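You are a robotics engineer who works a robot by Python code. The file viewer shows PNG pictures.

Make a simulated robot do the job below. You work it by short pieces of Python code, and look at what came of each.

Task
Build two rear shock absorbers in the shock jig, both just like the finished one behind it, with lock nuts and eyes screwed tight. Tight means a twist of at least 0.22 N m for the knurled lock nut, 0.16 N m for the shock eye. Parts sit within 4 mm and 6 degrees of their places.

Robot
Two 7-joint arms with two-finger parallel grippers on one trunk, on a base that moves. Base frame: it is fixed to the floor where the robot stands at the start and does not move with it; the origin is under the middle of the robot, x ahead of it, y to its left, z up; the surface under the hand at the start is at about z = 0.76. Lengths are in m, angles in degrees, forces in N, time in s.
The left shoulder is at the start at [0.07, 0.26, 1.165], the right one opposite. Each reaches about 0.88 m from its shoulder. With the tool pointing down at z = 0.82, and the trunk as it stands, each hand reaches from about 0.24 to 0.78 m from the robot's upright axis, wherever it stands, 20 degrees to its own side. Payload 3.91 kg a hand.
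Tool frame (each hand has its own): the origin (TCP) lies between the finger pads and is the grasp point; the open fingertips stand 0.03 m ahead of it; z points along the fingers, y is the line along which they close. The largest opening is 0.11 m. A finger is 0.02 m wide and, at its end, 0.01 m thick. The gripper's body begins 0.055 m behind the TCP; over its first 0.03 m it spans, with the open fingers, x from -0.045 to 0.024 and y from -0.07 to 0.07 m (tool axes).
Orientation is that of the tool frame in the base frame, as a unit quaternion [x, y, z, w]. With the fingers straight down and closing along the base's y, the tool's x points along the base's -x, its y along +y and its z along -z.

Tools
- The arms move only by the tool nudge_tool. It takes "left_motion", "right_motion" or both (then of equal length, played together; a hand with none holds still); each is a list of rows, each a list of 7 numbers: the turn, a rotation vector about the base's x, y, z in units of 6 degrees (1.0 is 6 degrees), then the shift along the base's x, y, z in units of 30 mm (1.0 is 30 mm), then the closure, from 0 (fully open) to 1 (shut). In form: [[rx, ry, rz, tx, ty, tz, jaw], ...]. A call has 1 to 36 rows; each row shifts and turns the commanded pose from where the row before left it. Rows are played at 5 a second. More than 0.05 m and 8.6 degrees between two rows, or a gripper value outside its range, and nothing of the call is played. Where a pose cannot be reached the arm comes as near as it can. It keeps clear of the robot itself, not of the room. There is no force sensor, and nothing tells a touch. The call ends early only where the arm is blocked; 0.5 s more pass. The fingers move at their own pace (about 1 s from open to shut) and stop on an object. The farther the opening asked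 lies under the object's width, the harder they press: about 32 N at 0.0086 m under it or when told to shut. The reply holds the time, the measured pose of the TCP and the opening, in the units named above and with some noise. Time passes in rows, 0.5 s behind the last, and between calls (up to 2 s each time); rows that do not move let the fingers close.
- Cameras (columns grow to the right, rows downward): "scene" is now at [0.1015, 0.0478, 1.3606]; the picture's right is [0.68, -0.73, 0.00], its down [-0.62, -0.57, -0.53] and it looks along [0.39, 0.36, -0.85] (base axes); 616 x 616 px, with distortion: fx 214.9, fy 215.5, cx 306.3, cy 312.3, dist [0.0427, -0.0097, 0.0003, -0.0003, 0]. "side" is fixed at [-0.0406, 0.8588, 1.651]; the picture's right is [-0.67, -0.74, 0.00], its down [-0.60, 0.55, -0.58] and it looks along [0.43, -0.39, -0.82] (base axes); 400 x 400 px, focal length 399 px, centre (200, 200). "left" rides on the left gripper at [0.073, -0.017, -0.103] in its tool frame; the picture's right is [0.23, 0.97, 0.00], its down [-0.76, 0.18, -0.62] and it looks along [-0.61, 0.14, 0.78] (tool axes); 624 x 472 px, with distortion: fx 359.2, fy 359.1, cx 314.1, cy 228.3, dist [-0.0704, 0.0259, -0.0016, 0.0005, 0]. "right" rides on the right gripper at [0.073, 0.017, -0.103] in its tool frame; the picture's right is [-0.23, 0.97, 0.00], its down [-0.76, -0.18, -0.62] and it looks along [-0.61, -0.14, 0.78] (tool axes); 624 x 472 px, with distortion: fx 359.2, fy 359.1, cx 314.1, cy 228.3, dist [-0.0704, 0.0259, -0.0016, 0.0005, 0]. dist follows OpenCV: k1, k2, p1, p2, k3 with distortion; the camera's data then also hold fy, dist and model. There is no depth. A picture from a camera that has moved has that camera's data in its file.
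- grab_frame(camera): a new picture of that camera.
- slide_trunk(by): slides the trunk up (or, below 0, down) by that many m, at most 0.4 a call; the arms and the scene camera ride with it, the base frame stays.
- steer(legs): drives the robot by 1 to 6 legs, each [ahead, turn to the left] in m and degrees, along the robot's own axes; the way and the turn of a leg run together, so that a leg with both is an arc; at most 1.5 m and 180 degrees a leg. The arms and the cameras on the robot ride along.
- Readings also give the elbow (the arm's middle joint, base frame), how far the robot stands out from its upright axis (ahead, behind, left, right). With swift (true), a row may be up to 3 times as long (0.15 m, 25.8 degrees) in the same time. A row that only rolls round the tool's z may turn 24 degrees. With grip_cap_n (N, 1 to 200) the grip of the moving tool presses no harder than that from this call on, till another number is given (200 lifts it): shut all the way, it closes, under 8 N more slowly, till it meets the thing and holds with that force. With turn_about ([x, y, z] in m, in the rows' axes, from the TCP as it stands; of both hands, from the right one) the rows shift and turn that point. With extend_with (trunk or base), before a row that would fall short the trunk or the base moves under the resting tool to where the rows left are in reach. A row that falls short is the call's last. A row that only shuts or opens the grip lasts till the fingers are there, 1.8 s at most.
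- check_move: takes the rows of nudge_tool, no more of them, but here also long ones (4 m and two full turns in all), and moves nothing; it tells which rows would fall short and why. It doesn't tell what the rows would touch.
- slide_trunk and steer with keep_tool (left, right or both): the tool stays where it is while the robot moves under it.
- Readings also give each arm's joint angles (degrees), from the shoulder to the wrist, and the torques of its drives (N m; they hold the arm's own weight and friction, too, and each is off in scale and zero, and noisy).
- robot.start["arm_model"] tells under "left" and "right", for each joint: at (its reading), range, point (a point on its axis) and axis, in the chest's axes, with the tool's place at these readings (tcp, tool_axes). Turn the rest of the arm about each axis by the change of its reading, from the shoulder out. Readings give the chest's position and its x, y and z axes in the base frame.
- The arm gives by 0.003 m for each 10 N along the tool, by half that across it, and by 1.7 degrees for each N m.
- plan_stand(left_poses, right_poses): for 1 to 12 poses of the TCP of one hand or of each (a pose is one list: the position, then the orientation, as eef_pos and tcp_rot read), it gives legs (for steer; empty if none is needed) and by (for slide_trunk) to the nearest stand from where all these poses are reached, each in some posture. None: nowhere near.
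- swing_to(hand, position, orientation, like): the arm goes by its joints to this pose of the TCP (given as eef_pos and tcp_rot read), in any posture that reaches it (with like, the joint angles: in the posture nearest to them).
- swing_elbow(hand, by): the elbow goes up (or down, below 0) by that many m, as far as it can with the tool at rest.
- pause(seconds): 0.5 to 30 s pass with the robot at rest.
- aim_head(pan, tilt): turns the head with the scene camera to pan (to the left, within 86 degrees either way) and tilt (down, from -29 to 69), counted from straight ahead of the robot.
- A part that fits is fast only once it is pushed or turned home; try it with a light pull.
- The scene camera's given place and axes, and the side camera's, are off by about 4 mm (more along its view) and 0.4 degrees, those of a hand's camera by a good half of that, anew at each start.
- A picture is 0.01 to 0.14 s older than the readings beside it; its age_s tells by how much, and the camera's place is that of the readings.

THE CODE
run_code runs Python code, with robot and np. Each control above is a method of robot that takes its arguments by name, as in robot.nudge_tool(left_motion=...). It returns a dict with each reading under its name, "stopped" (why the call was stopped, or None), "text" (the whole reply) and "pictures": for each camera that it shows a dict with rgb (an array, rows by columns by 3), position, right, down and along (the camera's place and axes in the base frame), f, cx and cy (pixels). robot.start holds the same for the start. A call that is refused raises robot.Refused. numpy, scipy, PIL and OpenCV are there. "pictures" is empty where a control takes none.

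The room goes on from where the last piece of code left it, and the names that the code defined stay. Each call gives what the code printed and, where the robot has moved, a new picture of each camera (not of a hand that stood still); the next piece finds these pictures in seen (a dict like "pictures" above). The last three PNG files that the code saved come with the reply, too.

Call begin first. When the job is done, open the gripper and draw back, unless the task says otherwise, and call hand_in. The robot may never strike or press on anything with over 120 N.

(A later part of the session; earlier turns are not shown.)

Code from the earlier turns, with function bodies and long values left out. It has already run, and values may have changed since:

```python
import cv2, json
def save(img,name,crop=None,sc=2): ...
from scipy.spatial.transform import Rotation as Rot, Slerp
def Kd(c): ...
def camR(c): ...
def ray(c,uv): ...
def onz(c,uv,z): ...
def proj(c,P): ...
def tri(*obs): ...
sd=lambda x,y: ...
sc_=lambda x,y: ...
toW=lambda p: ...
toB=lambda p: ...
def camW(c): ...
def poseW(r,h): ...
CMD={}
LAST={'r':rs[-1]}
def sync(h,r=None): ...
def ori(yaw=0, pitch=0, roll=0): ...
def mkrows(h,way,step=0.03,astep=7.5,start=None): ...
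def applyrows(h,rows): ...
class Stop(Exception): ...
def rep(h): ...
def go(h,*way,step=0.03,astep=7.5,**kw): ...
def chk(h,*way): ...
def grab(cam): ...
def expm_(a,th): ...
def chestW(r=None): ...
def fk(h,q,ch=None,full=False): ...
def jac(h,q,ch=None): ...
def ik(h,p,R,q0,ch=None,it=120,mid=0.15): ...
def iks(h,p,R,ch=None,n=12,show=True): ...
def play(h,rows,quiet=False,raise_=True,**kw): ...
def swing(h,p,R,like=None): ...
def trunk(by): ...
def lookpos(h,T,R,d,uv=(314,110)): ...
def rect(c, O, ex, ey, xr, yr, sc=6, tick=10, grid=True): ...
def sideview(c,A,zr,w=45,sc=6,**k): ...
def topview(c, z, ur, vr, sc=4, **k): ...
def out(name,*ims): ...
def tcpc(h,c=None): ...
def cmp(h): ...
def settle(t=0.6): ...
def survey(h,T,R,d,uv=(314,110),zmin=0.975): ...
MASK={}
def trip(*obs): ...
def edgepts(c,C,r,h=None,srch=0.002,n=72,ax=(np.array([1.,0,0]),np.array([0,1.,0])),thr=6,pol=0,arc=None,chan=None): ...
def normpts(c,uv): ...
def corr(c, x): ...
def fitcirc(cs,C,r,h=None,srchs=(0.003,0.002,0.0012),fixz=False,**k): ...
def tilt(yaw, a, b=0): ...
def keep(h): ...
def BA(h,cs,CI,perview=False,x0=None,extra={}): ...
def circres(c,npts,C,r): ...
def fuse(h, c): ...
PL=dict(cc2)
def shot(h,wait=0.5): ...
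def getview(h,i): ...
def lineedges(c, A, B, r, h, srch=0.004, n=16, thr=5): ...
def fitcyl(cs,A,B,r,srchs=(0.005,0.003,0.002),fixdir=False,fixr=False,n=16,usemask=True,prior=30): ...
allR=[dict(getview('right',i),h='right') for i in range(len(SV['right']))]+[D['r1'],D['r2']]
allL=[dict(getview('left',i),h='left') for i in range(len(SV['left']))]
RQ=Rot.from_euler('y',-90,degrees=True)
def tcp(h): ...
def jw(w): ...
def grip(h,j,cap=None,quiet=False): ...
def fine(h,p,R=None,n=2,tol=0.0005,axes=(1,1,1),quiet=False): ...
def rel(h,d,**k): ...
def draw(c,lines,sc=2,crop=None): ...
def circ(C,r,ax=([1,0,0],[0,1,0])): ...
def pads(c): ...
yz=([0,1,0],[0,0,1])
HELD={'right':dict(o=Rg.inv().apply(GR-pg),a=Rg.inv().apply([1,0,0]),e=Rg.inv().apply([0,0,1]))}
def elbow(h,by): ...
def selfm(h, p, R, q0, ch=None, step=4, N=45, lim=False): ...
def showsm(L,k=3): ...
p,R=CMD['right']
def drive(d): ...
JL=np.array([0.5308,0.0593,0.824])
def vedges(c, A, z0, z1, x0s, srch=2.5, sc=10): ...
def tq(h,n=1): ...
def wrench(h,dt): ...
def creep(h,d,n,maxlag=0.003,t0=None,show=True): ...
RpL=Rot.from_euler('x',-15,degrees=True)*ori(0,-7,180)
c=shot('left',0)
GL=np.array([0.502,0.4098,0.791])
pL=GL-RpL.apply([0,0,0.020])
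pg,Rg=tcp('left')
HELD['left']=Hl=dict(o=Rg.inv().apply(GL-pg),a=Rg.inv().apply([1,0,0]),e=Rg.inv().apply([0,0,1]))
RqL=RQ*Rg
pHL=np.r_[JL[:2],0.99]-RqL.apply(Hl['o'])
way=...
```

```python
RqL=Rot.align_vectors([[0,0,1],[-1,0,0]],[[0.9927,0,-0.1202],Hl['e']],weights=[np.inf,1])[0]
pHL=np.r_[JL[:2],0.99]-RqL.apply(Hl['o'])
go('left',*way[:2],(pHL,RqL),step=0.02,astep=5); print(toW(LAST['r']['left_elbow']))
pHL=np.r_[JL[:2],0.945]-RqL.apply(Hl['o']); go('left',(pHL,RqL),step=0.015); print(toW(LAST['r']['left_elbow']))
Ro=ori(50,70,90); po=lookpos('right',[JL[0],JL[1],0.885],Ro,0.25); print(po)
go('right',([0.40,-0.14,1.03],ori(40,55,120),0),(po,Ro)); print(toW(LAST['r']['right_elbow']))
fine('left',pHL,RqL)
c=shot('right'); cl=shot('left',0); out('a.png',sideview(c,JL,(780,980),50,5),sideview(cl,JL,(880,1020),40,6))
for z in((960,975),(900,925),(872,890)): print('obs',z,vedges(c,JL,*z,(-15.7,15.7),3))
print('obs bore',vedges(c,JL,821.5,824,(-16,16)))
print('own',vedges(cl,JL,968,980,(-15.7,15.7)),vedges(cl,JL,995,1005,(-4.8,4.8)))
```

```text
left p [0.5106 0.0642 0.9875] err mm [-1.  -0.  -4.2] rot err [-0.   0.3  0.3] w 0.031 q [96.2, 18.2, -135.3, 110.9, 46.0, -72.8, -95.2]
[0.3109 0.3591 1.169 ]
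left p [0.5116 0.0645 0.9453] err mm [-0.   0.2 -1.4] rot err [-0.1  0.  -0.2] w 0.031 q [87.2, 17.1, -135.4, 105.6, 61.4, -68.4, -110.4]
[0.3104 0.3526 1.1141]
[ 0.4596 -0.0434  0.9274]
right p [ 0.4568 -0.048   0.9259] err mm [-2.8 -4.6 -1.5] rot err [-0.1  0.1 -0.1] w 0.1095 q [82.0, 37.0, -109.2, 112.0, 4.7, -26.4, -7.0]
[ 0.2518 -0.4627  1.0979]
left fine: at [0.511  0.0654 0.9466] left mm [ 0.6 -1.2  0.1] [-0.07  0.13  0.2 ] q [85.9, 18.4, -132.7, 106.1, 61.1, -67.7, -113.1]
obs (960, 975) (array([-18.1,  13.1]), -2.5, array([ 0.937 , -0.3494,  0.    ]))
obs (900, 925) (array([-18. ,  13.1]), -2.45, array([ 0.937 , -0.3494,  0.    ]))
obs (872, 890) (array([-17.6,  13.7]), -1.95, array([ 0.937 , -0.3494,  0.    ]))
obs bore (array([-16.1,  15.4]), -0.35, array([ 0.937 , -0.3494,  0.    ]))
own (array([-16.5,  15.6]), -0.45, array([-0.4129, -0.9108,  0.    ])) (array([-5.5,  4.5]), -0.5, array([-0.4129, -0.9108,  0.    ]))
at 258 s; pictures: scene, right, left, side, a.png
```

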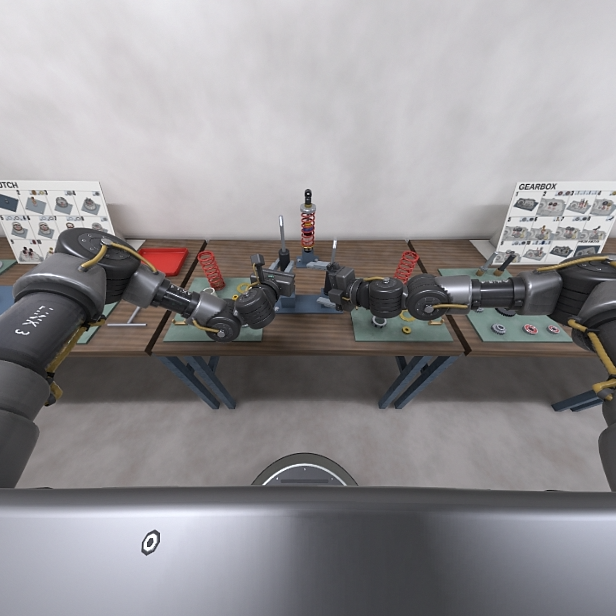

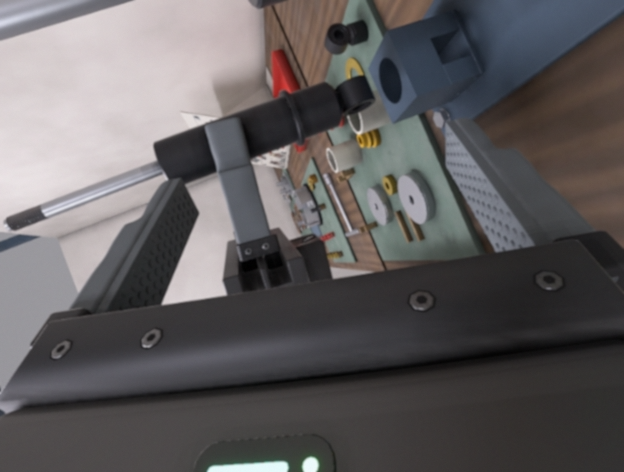

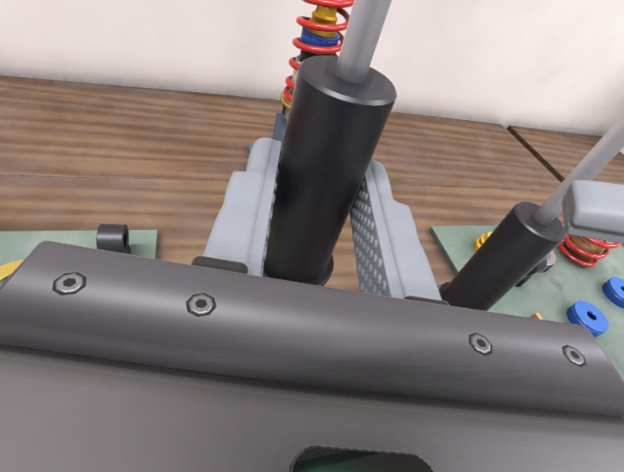

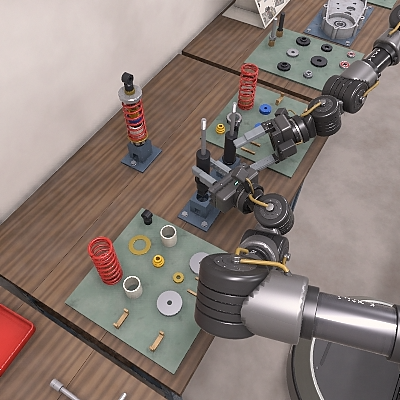

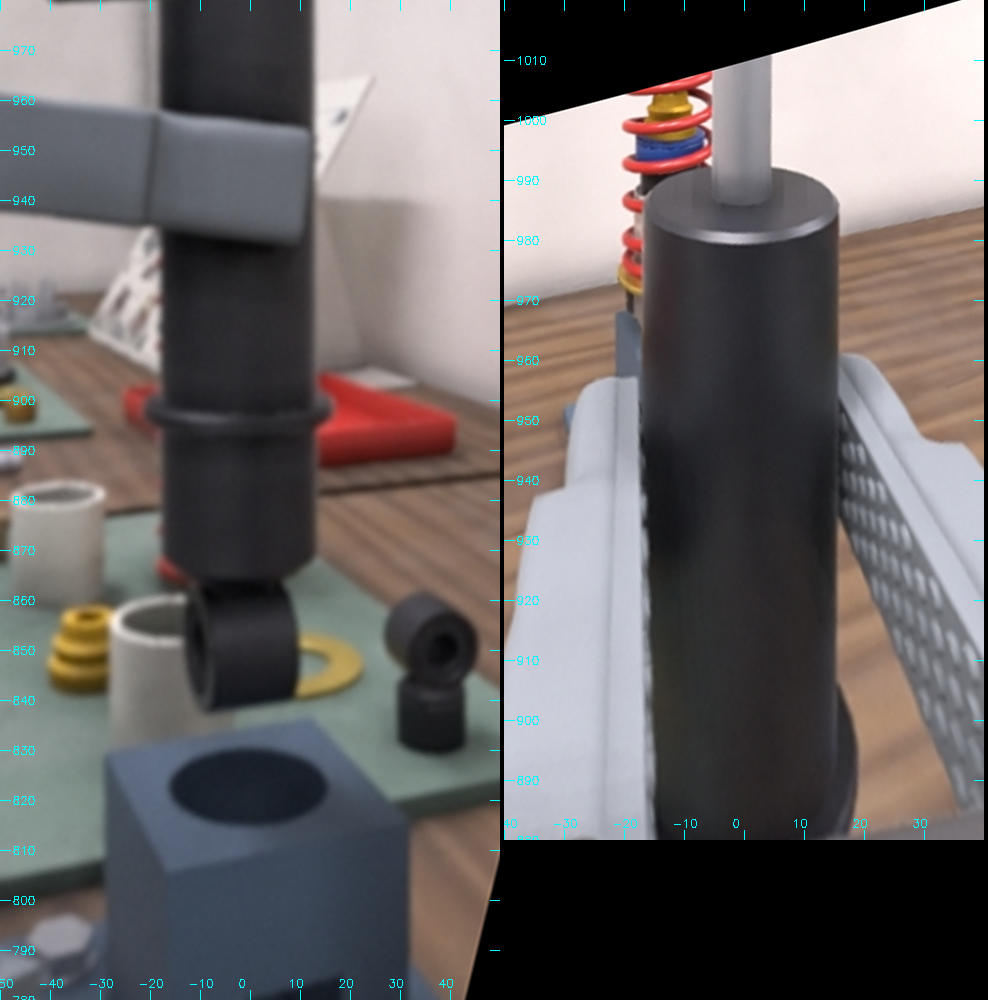

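```python
rel('left',[0.0014,-0.001,-0.008],step=0.005,quiet=True)
rel('left',[0,0,-0.029],step=0.004,quiet=True)
for it in range(3):
    c=shot('right'); cl=shot('left',0)
    _,m1,e1=vedges(c,JL,836,852,(-15.9,15.5),3); _,mb,_=vedges(c,JL,821.5,824,(-16,16)); _,m2,e2=vedges(cl,JL,931,943,(-15.7,15.7))
    d=np.linalg.solve(np.array([e1[:2],e2[:2]]),[m1-mb,m2]); print(m1,mb,m2,d)
    if np.abs(d).max()<0.4 or it==2: break
    rel('left',np.r_[-d*0.8e-3,0],quiet=True)
out('a.png',sideview(c,JL,(790,880),40,8))
```

```text
0.05 -0.35 1.85 [-0.2786 -1.8927]
-0.7 -0.4 0.25 [-0.3621 -0.1123]
at 262 s; pictures: scene, left, side, a.png
```

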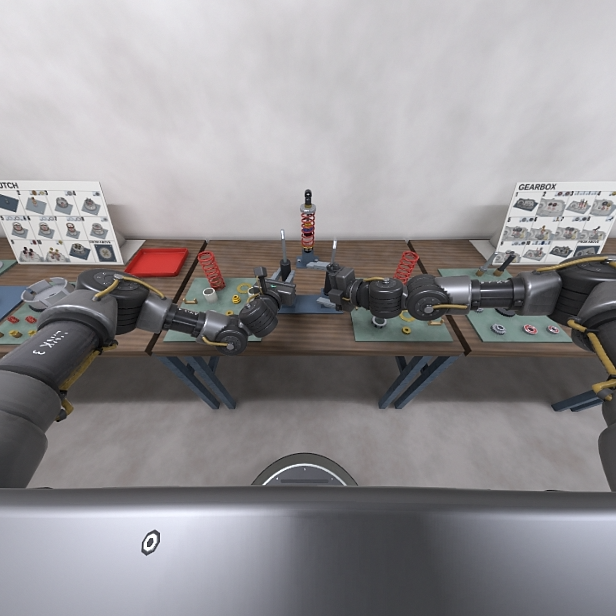

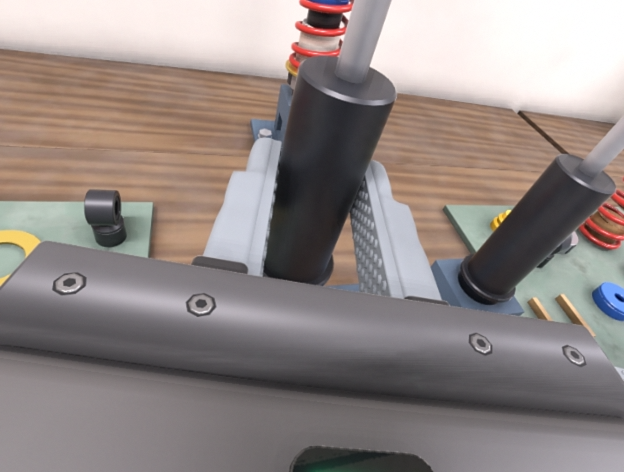

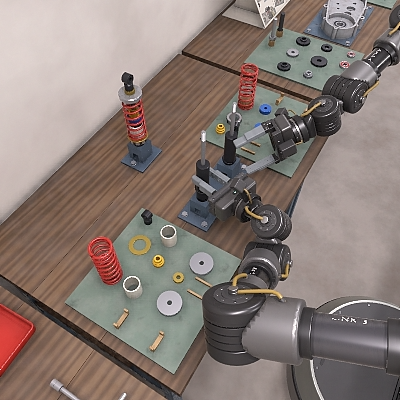

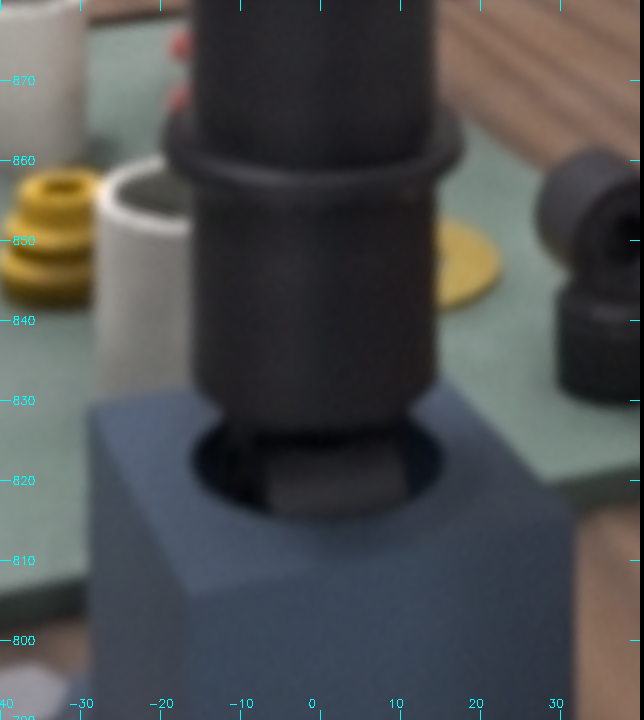

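```python
rel('left',[0.0003,0,0],quiet=True)
creep('left',[0,0,-0.003],14,maxlag=0.004)
c=shot('right',0); out('a.png',sideview(c,JL,(770,880),40,8))
```

```text
0 p [0.513  0.0642 0.9065] lag [0.4 0.3 1.2] F [-0.6 -0.4 -0.5] w 0.031
1 p [0.5135 0.0649 0.9045] lag [-0.1 -0.4  0.2] F [2.7 0.8 0.4] w 0.031
2 p [0.5131 0.0644 0.9015] lag [0.3 0.1 0.2] F [ 1.7 -1.5 -1.5] w 0.031
3 p [0.5124 0.0643 0.8971] lag [1.  0.2 1.6] F [4.  0.1 2. ] w 0.031
4 p [0.5121 0.0644 0.8962] lag [ 1.2  0.1 -0.4] F [ 5.1 -1.1 -0.8] w 0.031
5 p [0.5136 0.0643 0.8935] lag [-0.2  0.2 -0.7] F [6.4 0.1 1.2] w 0.031
6 p [0.513  0.0642 0.8886] lag [0.4 0.3 1.1] F [1.6 1.7 1.6] w 0.031
7 p [0.5125 0.064  0.8863] lag [0.9 0.5 0.4] F [2.8 0.2 2.7] w 0.031
8 p [0.5134 0.0639 0.8835] lag [-0.   0.6  0.2] F [ 4.9  0.5 -0.5] w 0.031
9 p [0.5136 0.0645 0.8804] lag [-0.2 -0.   0.3] F [2.4 1.  0.5] w 0.031
10 p [0.5131 0.0644 0.8802] lag [ 0.3  0.1 -2.5] F [-0.3  2.9  8.2] w 0.031
11 p [0.5129 0.065  0.8797] lag [ 0.4 -0.6 -5. ] F [-2.   4.  15.7] w 0.031
at 269 s; pictures: scene, left, side, a.png
```

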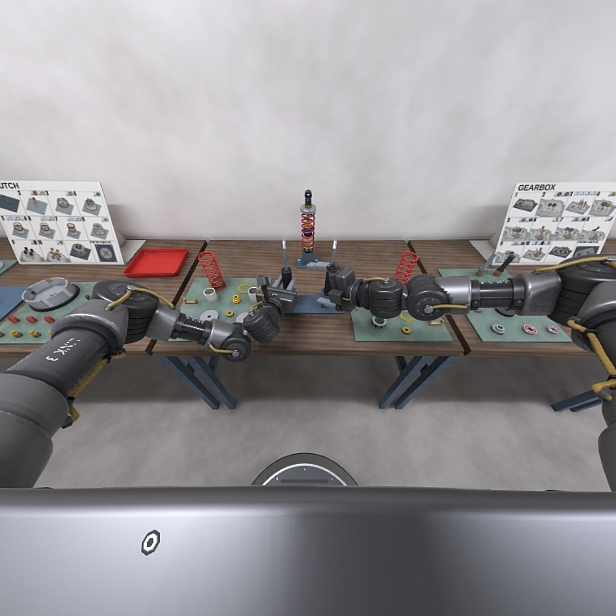

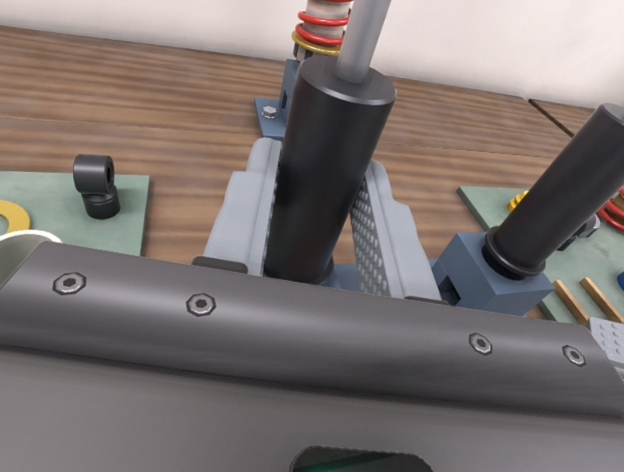

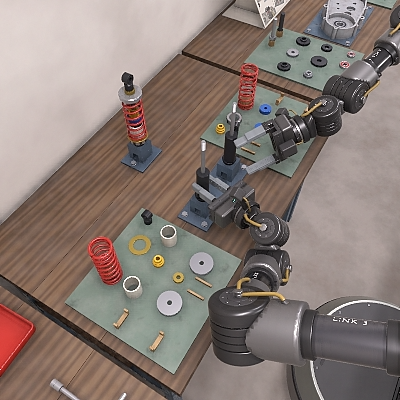

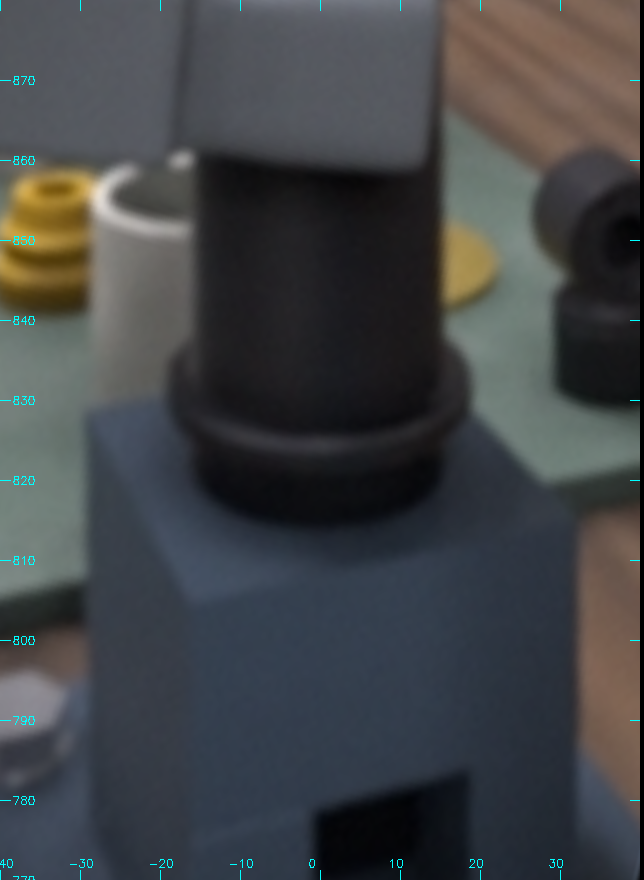

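```python
rel('left',[0,0,0.0045],quiet=True); grip('left',jw(0.05))
go('left',(CMD['left'][0]-RqL.apply([0,0,0.045])+[0,0,0.01],),step=0.015)
cl=shot('left'); c=shot('right',0)
print(vedges(c,JL,850,900,(-15.9,15.5)),vedges(c,JL,940,995,(-5,4.6)),vedges(cl,JL,860,900,(-15.7,15.7)))
go('right',([0.41,-0.13,0.98],),([0.40,-0.17,1.0],ori(75,80,90)))
go('left',([0.42,0.08,0.97],ori(0,90,180)))
c=shot('right'); cl=shot('left',0); p,R=cl['tcp']
out('a.png',rect(c,p+R.apply([0,0.017*0,0]),R.apply([0,0,1]),R.apply([1,0,0]),(-230,50),(-80,130),4))
print(R.inv().apply(c['position']-p))
```

```text
left width 0.0501
left p [0.4686 0.0757 0.8924] err mm [-1.2 -0.9 -1.7] rot err [-0.  -0.1 -0.1] w 0.0501 q [65.3, 21.5, -119.4, 106.9, 78.0, -56.8, -144.2]
(array([-15.1,  15.7]), 0.3, array([ 0.9375, -0.348 ,  0.    ])) (array([-4.8,  4.7]), -0.05, array([ 0.9375, -0.348 ,  0.    ])) (array([-15.5,  16.4]), 0.45, array([-0.3644, -0.9312,  0.    ]))
right p [ 0.3986 -0.1739  0.9993] err mm [-1.4 -3.9 -0.7] rot err [-0.1  0.   0.1] w 0.1095 q [87.9, 59.8, -109.4, 111.7, 4.7, 22.6, -13.8]
STOPPED None [('left hand out of reach, approached as far as the arm can', 'row 2 (row 2: joint 5, 7 at its end (1 is at the shoulder); short by 0.016 m and 3.0 degrees)')]
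left p [0.4538 0.0773 0.9194] err mm [ 33.8  -2.7 -50.6] rot err [  0.6   4.6 -10.3] w 0.0501 q [49.8, 19.7, -96.8, 111.9, 83.3, -51.3, -172.0]
Traceback (most recent call last):
  File "code52", line 7, in <module>
    go('left',([0.42,0.08,0.97],ori(0,90,180)))
    ~~^^^^^^^^^^^^^^^^^^^^^^^^^^^^^^^^^^^^^^^^^
  File "code7", line 40, in go
    rows,p,R,j=mkrows(h,way,step,astep); return play(h,rows,**kw)
                                                ~~~~^^^^^^^^^^^^^
  File "code9", line 10, in play
    if raise_: raise Stop(r['stopped'])
               ^^^^^^^^^^^^^^^^^^^^^^^^
Stop: None
at 276 s; pictures: scene, right, left, side
```

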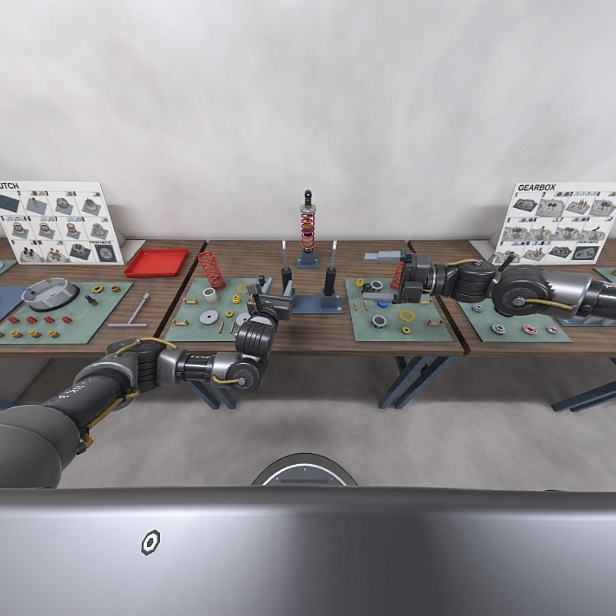

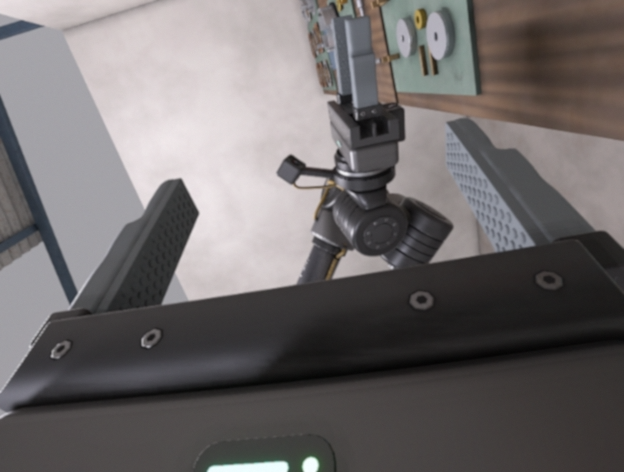

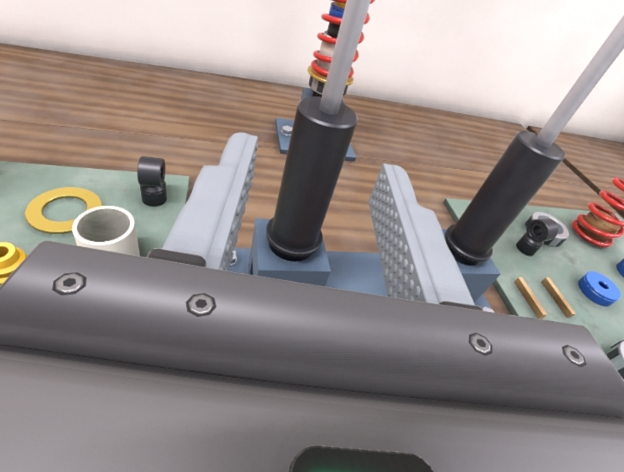

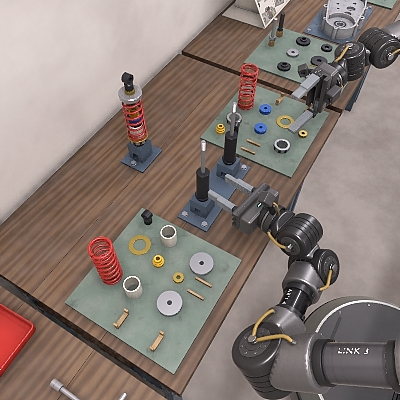

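```python
c=shot('right'); cl=shot('left',0); p,R=cl['tcp']
out('a.png',rect(c,p,R.apply([0,0,1]),R.apply([1,0,0]),(-240,50),(-90,130),4))
print(R.inv().apply(c['position']-p))
```

```text
[0.0865 0.3677 0.0475]
at 277 s; pictures: scene, side, a.png
```

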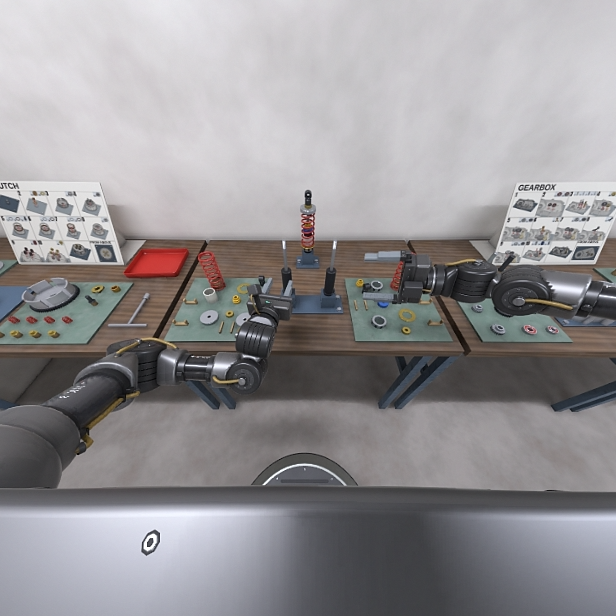

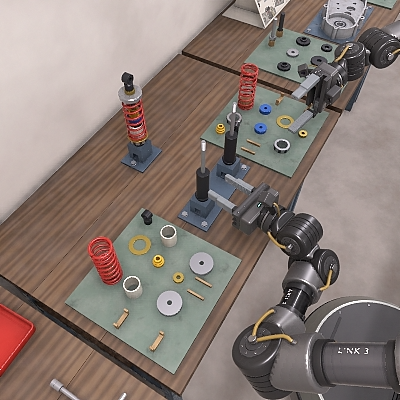

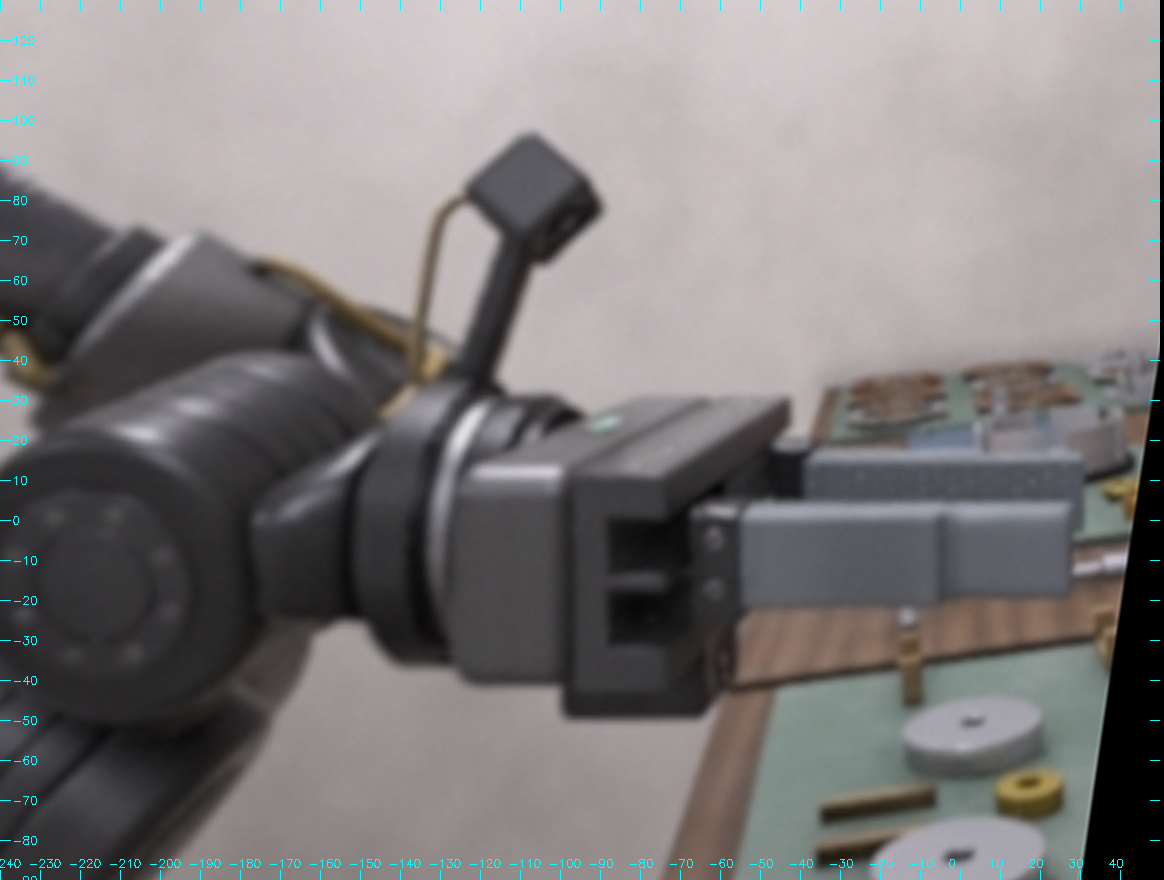

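```python
go('left',([0.45,0.12,0.98],ori(-25,60,180)),([0.42,0.25,1.05],ori(-15,40,180),0))
go('right',([0.40,-0.25,1.03],ori(10,45,180)))
# mat height by photo-consistency of its texture
def matz(cs,h,ur,vr):
    best=[]
    for z in np.arange(0.762,0.7721,0.0005):
        ims=[]
        for c in cs:
            if c['position'][2]>1.15: continue
            c2=dict(c); m=np.repeat((1-MASK[h])[...,None]*255,3,2).astype('u1'); c2['rgb']=m
            if topview(c2,z,ur,vr,1,grid=False).min()<250: continue
            g=topview(c,z,ur,vr,2,grid=False).astype('f4').mean(2); g=cv2.GaussianBlur(g,(0,0),2)-cv2.GaussianBlur(g,(0,0),10); ims.append(((g-g.mean())/g.std()).ravel())
        best.append((round(z,4),len(ims),round(float(np.mean(np.corrcoef(ims))),3)))
    return max(best,key=lambda b:b[2])
print(matz(allR,'right',(560,590),(-300,-265)),matz(allR,'right',(420,445),(-345,-300)),matz(allR,'right',(385,410),(-240,-190)))
print(matz(allL,'left',(385,410),(165,215)),matz(allL,'left',(495,520),(285,320)),matz(allL,'left',(565,590),(270,305)))
out('a.png',*[topview(c,0.810,(555,665),(-260,-190),5) for c in(allR[4],allR[5],allR[0],allR[7])])
out('b.png',*[topview(c,0.810,(595,705),(135,205),5) for c in(allL[5],allL[0],allL[9],allL[12])])
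```

```text
STOPPED None [('left hand out of reach, approached as far as the arm can', "row 3 (row 3: the arm can't take that pose from this posture; short by 0.015 m and 6.0 degrees)")]
left p [0.4529 0.1006 0.9514] err mm [  32.9 -149.4  -98.6] rot err [ -8.2 -30.7  -3.3] w 0.0501 q [59.4, 35.4, -85.7, 123.7, 22.7, -69.5, -123.9]
Traceback (most recent call last):
  File "code54", line 2, in <module>
    go('left',([0.45,0.12,0.98],ori(-25,60,180)),([0.42,0.25,1.05],ori(-15,40,180),0))
    ~~^^^^^^^^^^^^^^^^^^^^^^^^^^^^^^^^^^^^^^^^^^^^^^^^^^^^^^^^^^^^^^^^^^^^^^^^^^^^^^^^
  File "code7", line 40, in go
    rows,p,R,j=mkrows(h,way,step,astep); return play(h,rows,**kw)
                                                ~~~~^^^^^^^^^^^^^
  File "code9", line 10, in play
    if raise_: raise Stop(r['stopped'])
               ^^^^^^^^^^^^^^^^^^^^^^^^
Stop: None
at 278 s; pictures: scene, left, side
```

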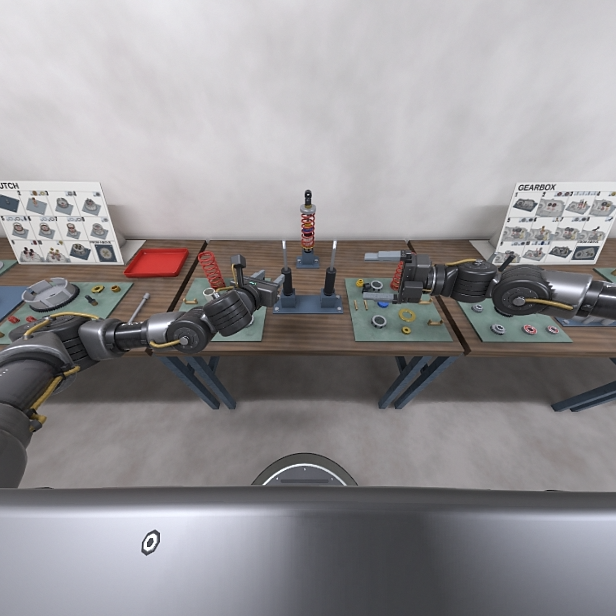

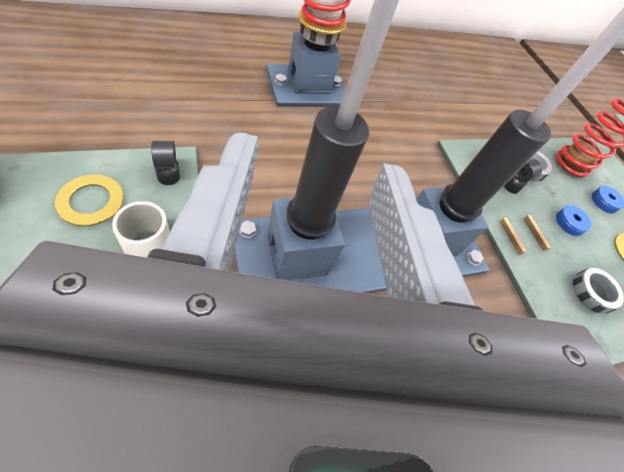

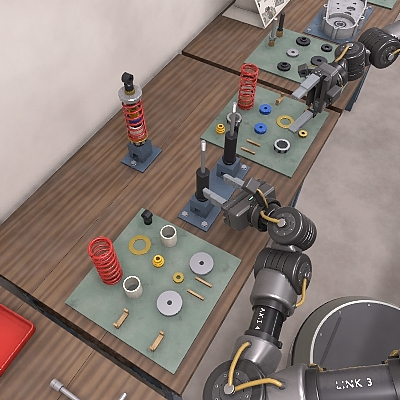

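```python
go('left',([0.45,0.13,0.99],ori(-30,55,180)),([0.42,0.25,1.05],ori(-15,40,180),0),step=0.015,astep=3)
go('right',([0.40,-0.25,1.03],ori(10,45,180)),step=0.02,astep=4)
def matz(cs,h,ur,vr):
    best=[]
    for z in np.arange(0.762,0.7721,0.0005):
        ims=[]
        for c in cs:
            if c['position'][2]>1.15: continue
            c2=dict(c); m=np.repeat((1-MASK[h])[...,None]*255,3,2).astype('u1'); c2['rgb']=m
            if topview(c2,0.767,ur,vr,1,grid=False).min()<250: continue
            g=topview(c,z,ur,vr,2,grid=False).astype('f4').mean(2); g=cv2.GaussianBlur(g,(0,0),2)-cv2.GaussianBlur(g,(0,0),10); ims.append(((g-g.mean())/g.std()).ravel())
        best.append((round(z,4),len(ims),round(float(np.mean(np.corrcoef(ims))),3)))
    return max(best,key=lambda b:b[2])
print(matz(allR,'right',(560,590),(-300,-265)),matz(allR,'right',(420,445),(-345,-300)),matz(allR,'right',(385,410),(-240,-190)))
print(matz(allL,'left',(385,410),(165,215)),matz(allL,'left',(495,520),(285,320)),matz(allL,'left',(565,590),(270,305)))
out('a.png',*[topview(c,0.800,(555,665),(-260,-190),5) for c in(allR[4],allR[5],allR[0],allR[7])])
out('b.png',*[topview(c,0.800,(595,705),(135,205),5) for c in(allL[5],allL[0],allL[9],allL[12])])
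```

```text
left p [0.4209 0.2493 1.0526] err mm [ 0.9 -0.7  2.6] rot err [-0.3  0.1  0.1] w 0.1097 q [118.5, 47.0, -104.1, 126.7, -66.8, -16.5, -25.6]
right p [ 0.3987 -0.2515  1.0279] err mm [-1.3 -1.5 -2.1] rot err [ 0.2 -0.1  0. ] w 0.1095 q [125.3, 44.5, -120.4, 134.8, -58.0, -29.5, -15.7]
(np.float64(0.769), 10, 0.907) (np.float64(0.769), 12, 0.92) (np.float64(0.7715), 6, 0.825)
(np.float64(0.768), 8, 0.941) (np.float64(0.768), 13, 0.466) (np.float64(0.7695), 9, 0.71)
at 287 s; pictures: scene, right, left, side, a.png, b.png
```

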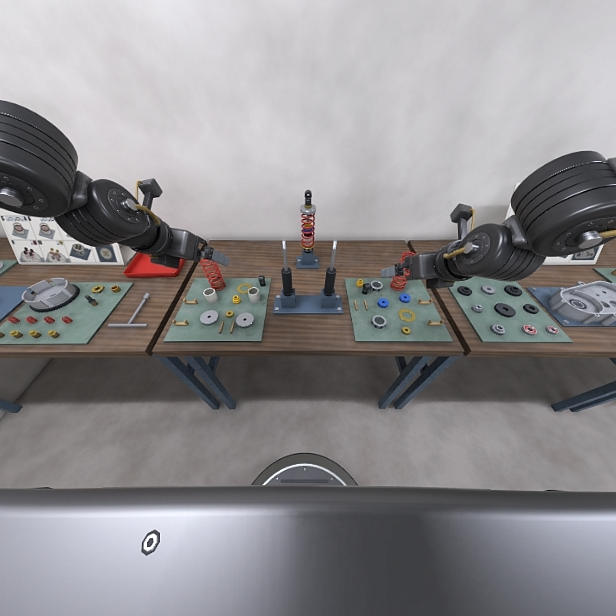

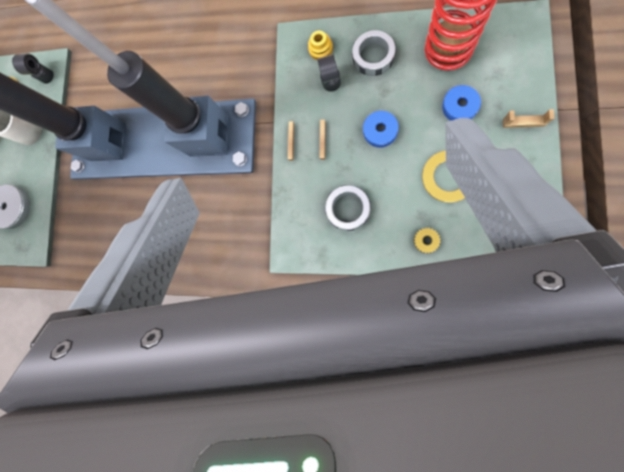

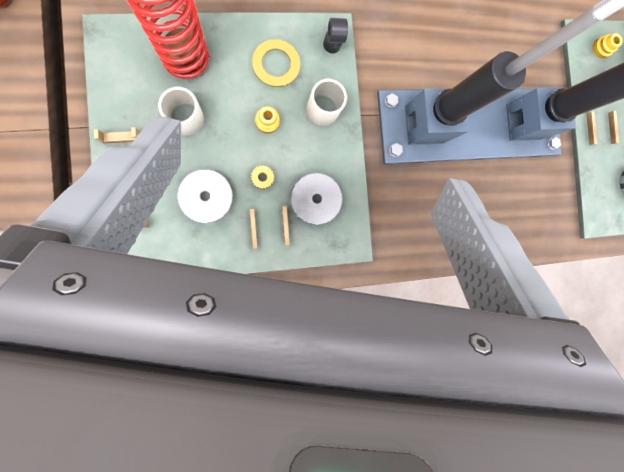

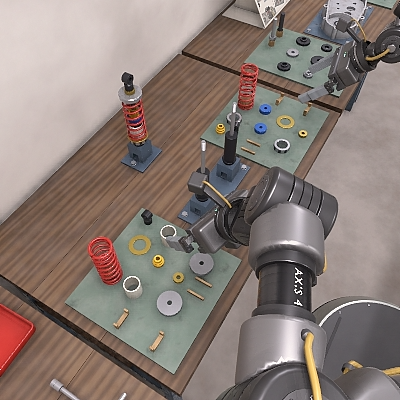

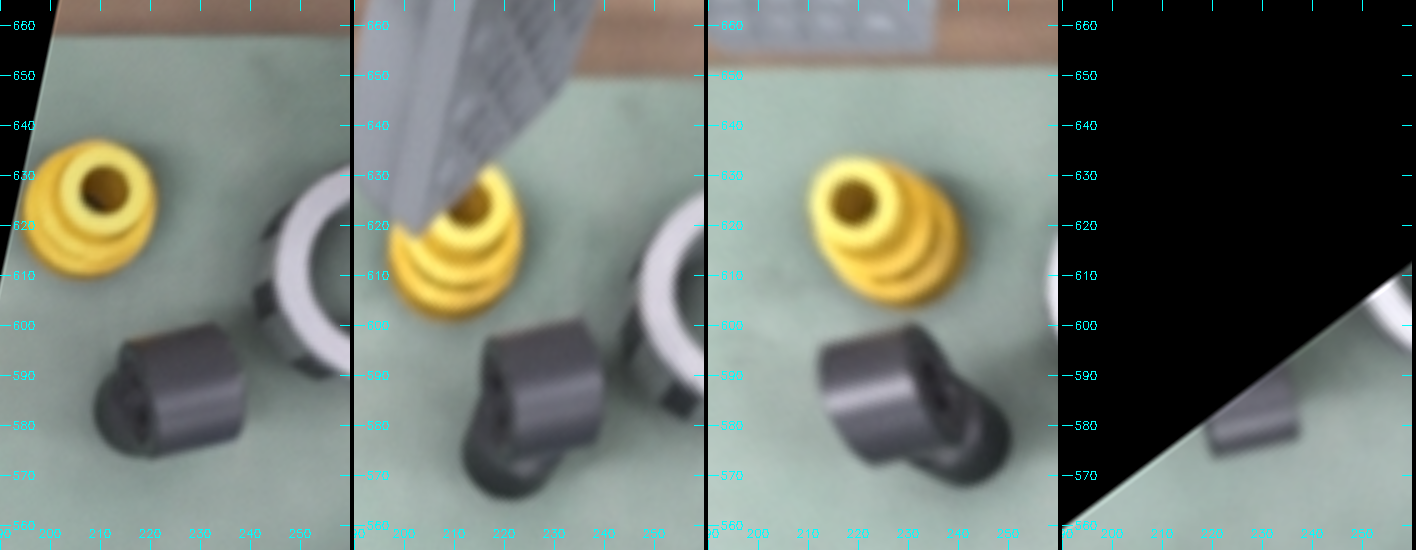

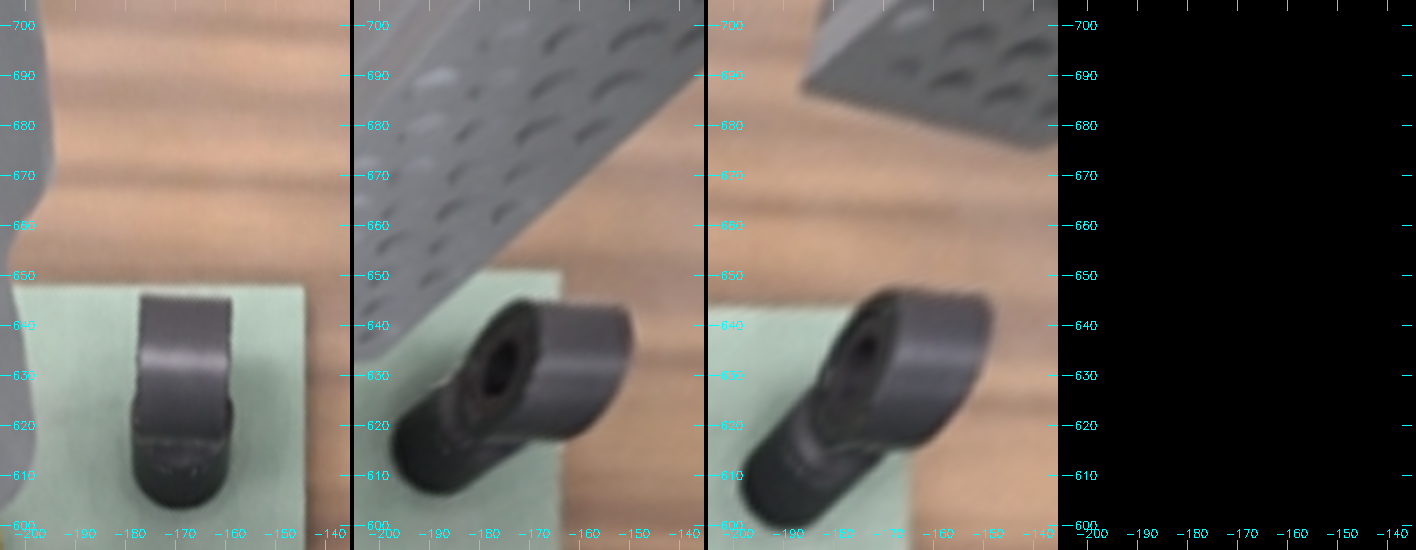

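```python
ZM=0.768; TIP=np.array([-0.01,0,0.029])
def above(h,C,R,w,dz=0.03,hc=0.0015,tip=TIP,via=()):
    p=np.array([C[0],C[1],ZM+hc])-R.apply(tip)
    go(h,*via,(p+[0,0,dz+0.04],R,jw(w)),quiet=True,step=0.025,astep=5); go(h,(p+[0,0,dz],R),quiet=True,step=0.015); fine(h,p+[0,0,dz],R)
    return p
def down(h,p,R,dz):
    rel(h,[0,0,-dz+0.004],step=0.008,quiet=True); fine(h,p+[0,0,0.004],R,quiet=True,n=1); rel(h,[0,0,-0.004],step=0.002,quiet=True); return fine(h,p,R,n=1)
def fit1(c,C,r,srchs=(0.003,0.0015,0.001),**k):
    x,md,n=fitcirc([c],np.array(C[:3],float),r,None,srchs,fixz=True,**k); return x,round(md,2),n
R45=ori(10,45,180)
p=above('right',PL['col1'],R45,0.064)
c=shot('right',0); print(fit1(c,PL['col1'],0.023,pol=-1),PL['col1'])
out('a.png',draw(c,[circ(PL['col1'],0.023)]+pads(c),3,(150,50,480,300)))
```

```text
right fine: at [ 0.4275 -0.2493  0.8269] left mm [-0.2  0.1  0.2] [-0.    0.15  0.02] q [91.4, 44.7, -124.1, 118.9, -25.9, -50.1, -49.8]
(array([ 0.4405, -0.2471,  0.784 ,  0.0228]), 0.13, 73) [ 0.4405 -0.247   0.784   0.0229]
at 293 s; pictures: scene, right, side, a.png
```

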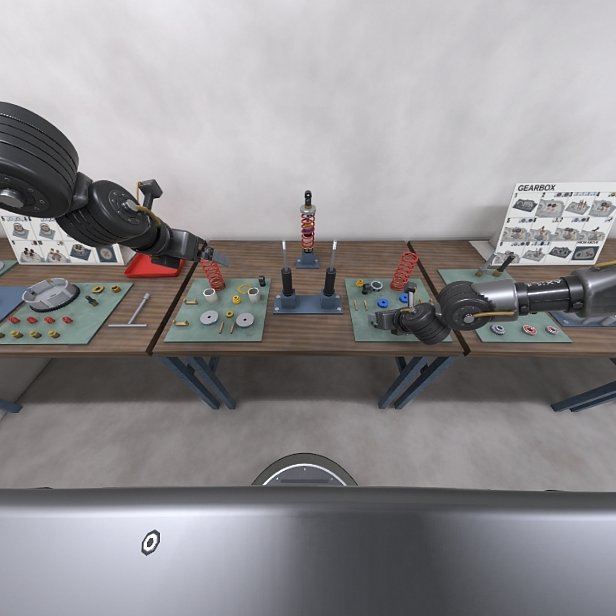

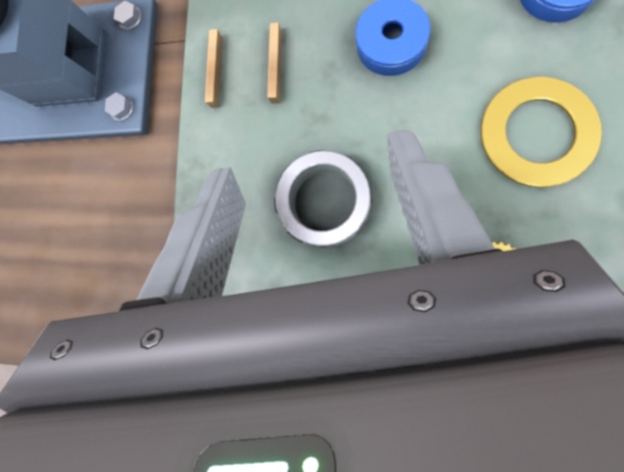

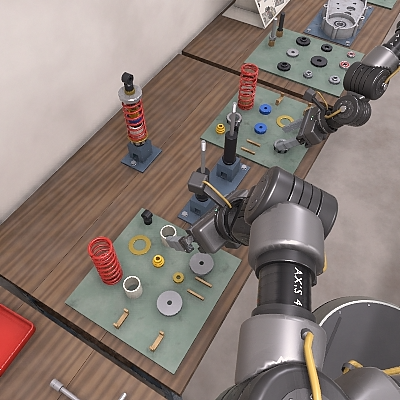

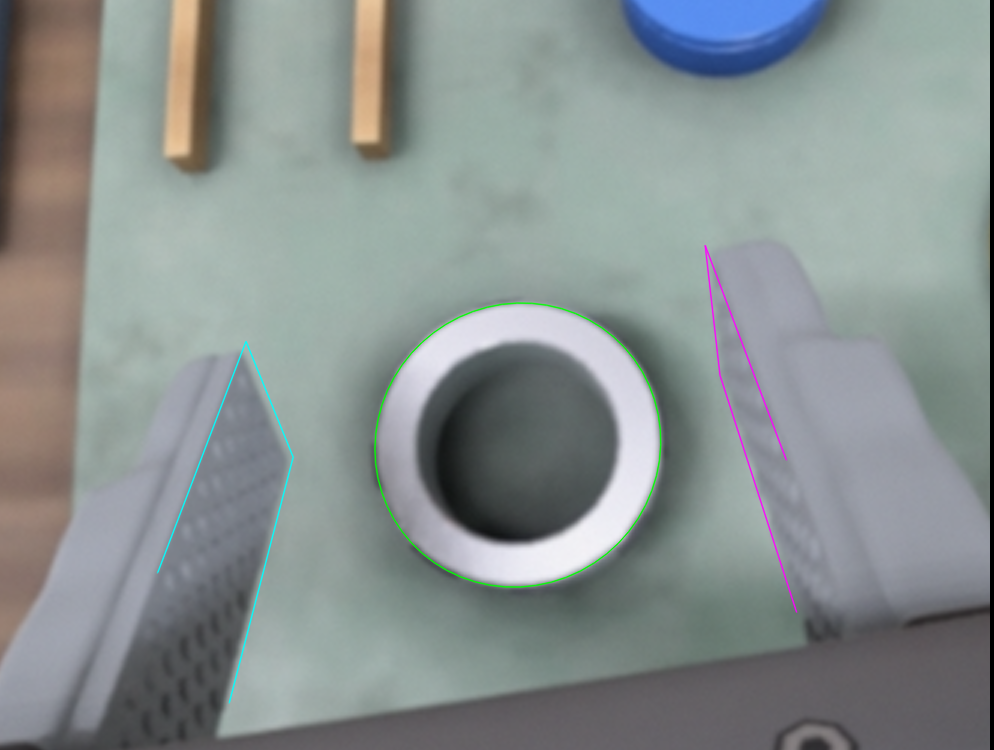

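```python
def inhand(h,c,C):
    p,R=c['tcp']; return dict(o=R.inv().apply(np.array(C[:3])-p),a=R.inv().apply([0,0,1]))
def heldpos(h,c):
    p,R=c['tcp']; return p+R.apply(HELD[h]['o']), R.apply(HELD[h]['a'])
down('right',p,R45,0.03)
grip('right',1.0); c=shot('right')
x,md,n=fit1(c,PL['col1'],0.0166,pol=1); print(x,md,n); HELD['right']=inhand('right',c,x); print(HELD['right'])
a=draw(c,[circ(x,x[3])],3,(200,50,440,300))
rel('right',[0,0,0.02],step=0.007,quiet=True); rel('right',[0,0,0.12],quiet=True)
c=shot('right'); C,ax=heldpos('right',c); x,md,n=fit1(c,C,0.0166,pol=1); print(x-np.r_[C,0],md,n,c['w'])
out('a.png',a,draw(c,[circ(x,x[3])],3,(200,50,440,300)))
```

```text
right fine: at [ 0.4268 -0.2495  0.7961] left mm [0.4 0.3 1. ] [-0.03  0.01  0.1 ] q [85.7, 45.1, -123.0, 115.8, -19.2, -50.8, -57.1]
right width 0.044
[ 0.4393 -0.2476  0.784   0.0163] 0.13 73
{'o': array([0.0004, 0.0002, 0.0177]), 'a': array([ 0.7071, -0.0001, -0.7071])}
[-0.0001 -0.0001 -0.      0.0165] 0.2 73 0.044
at 303 s; pictures: scene, right, side, a.png
```

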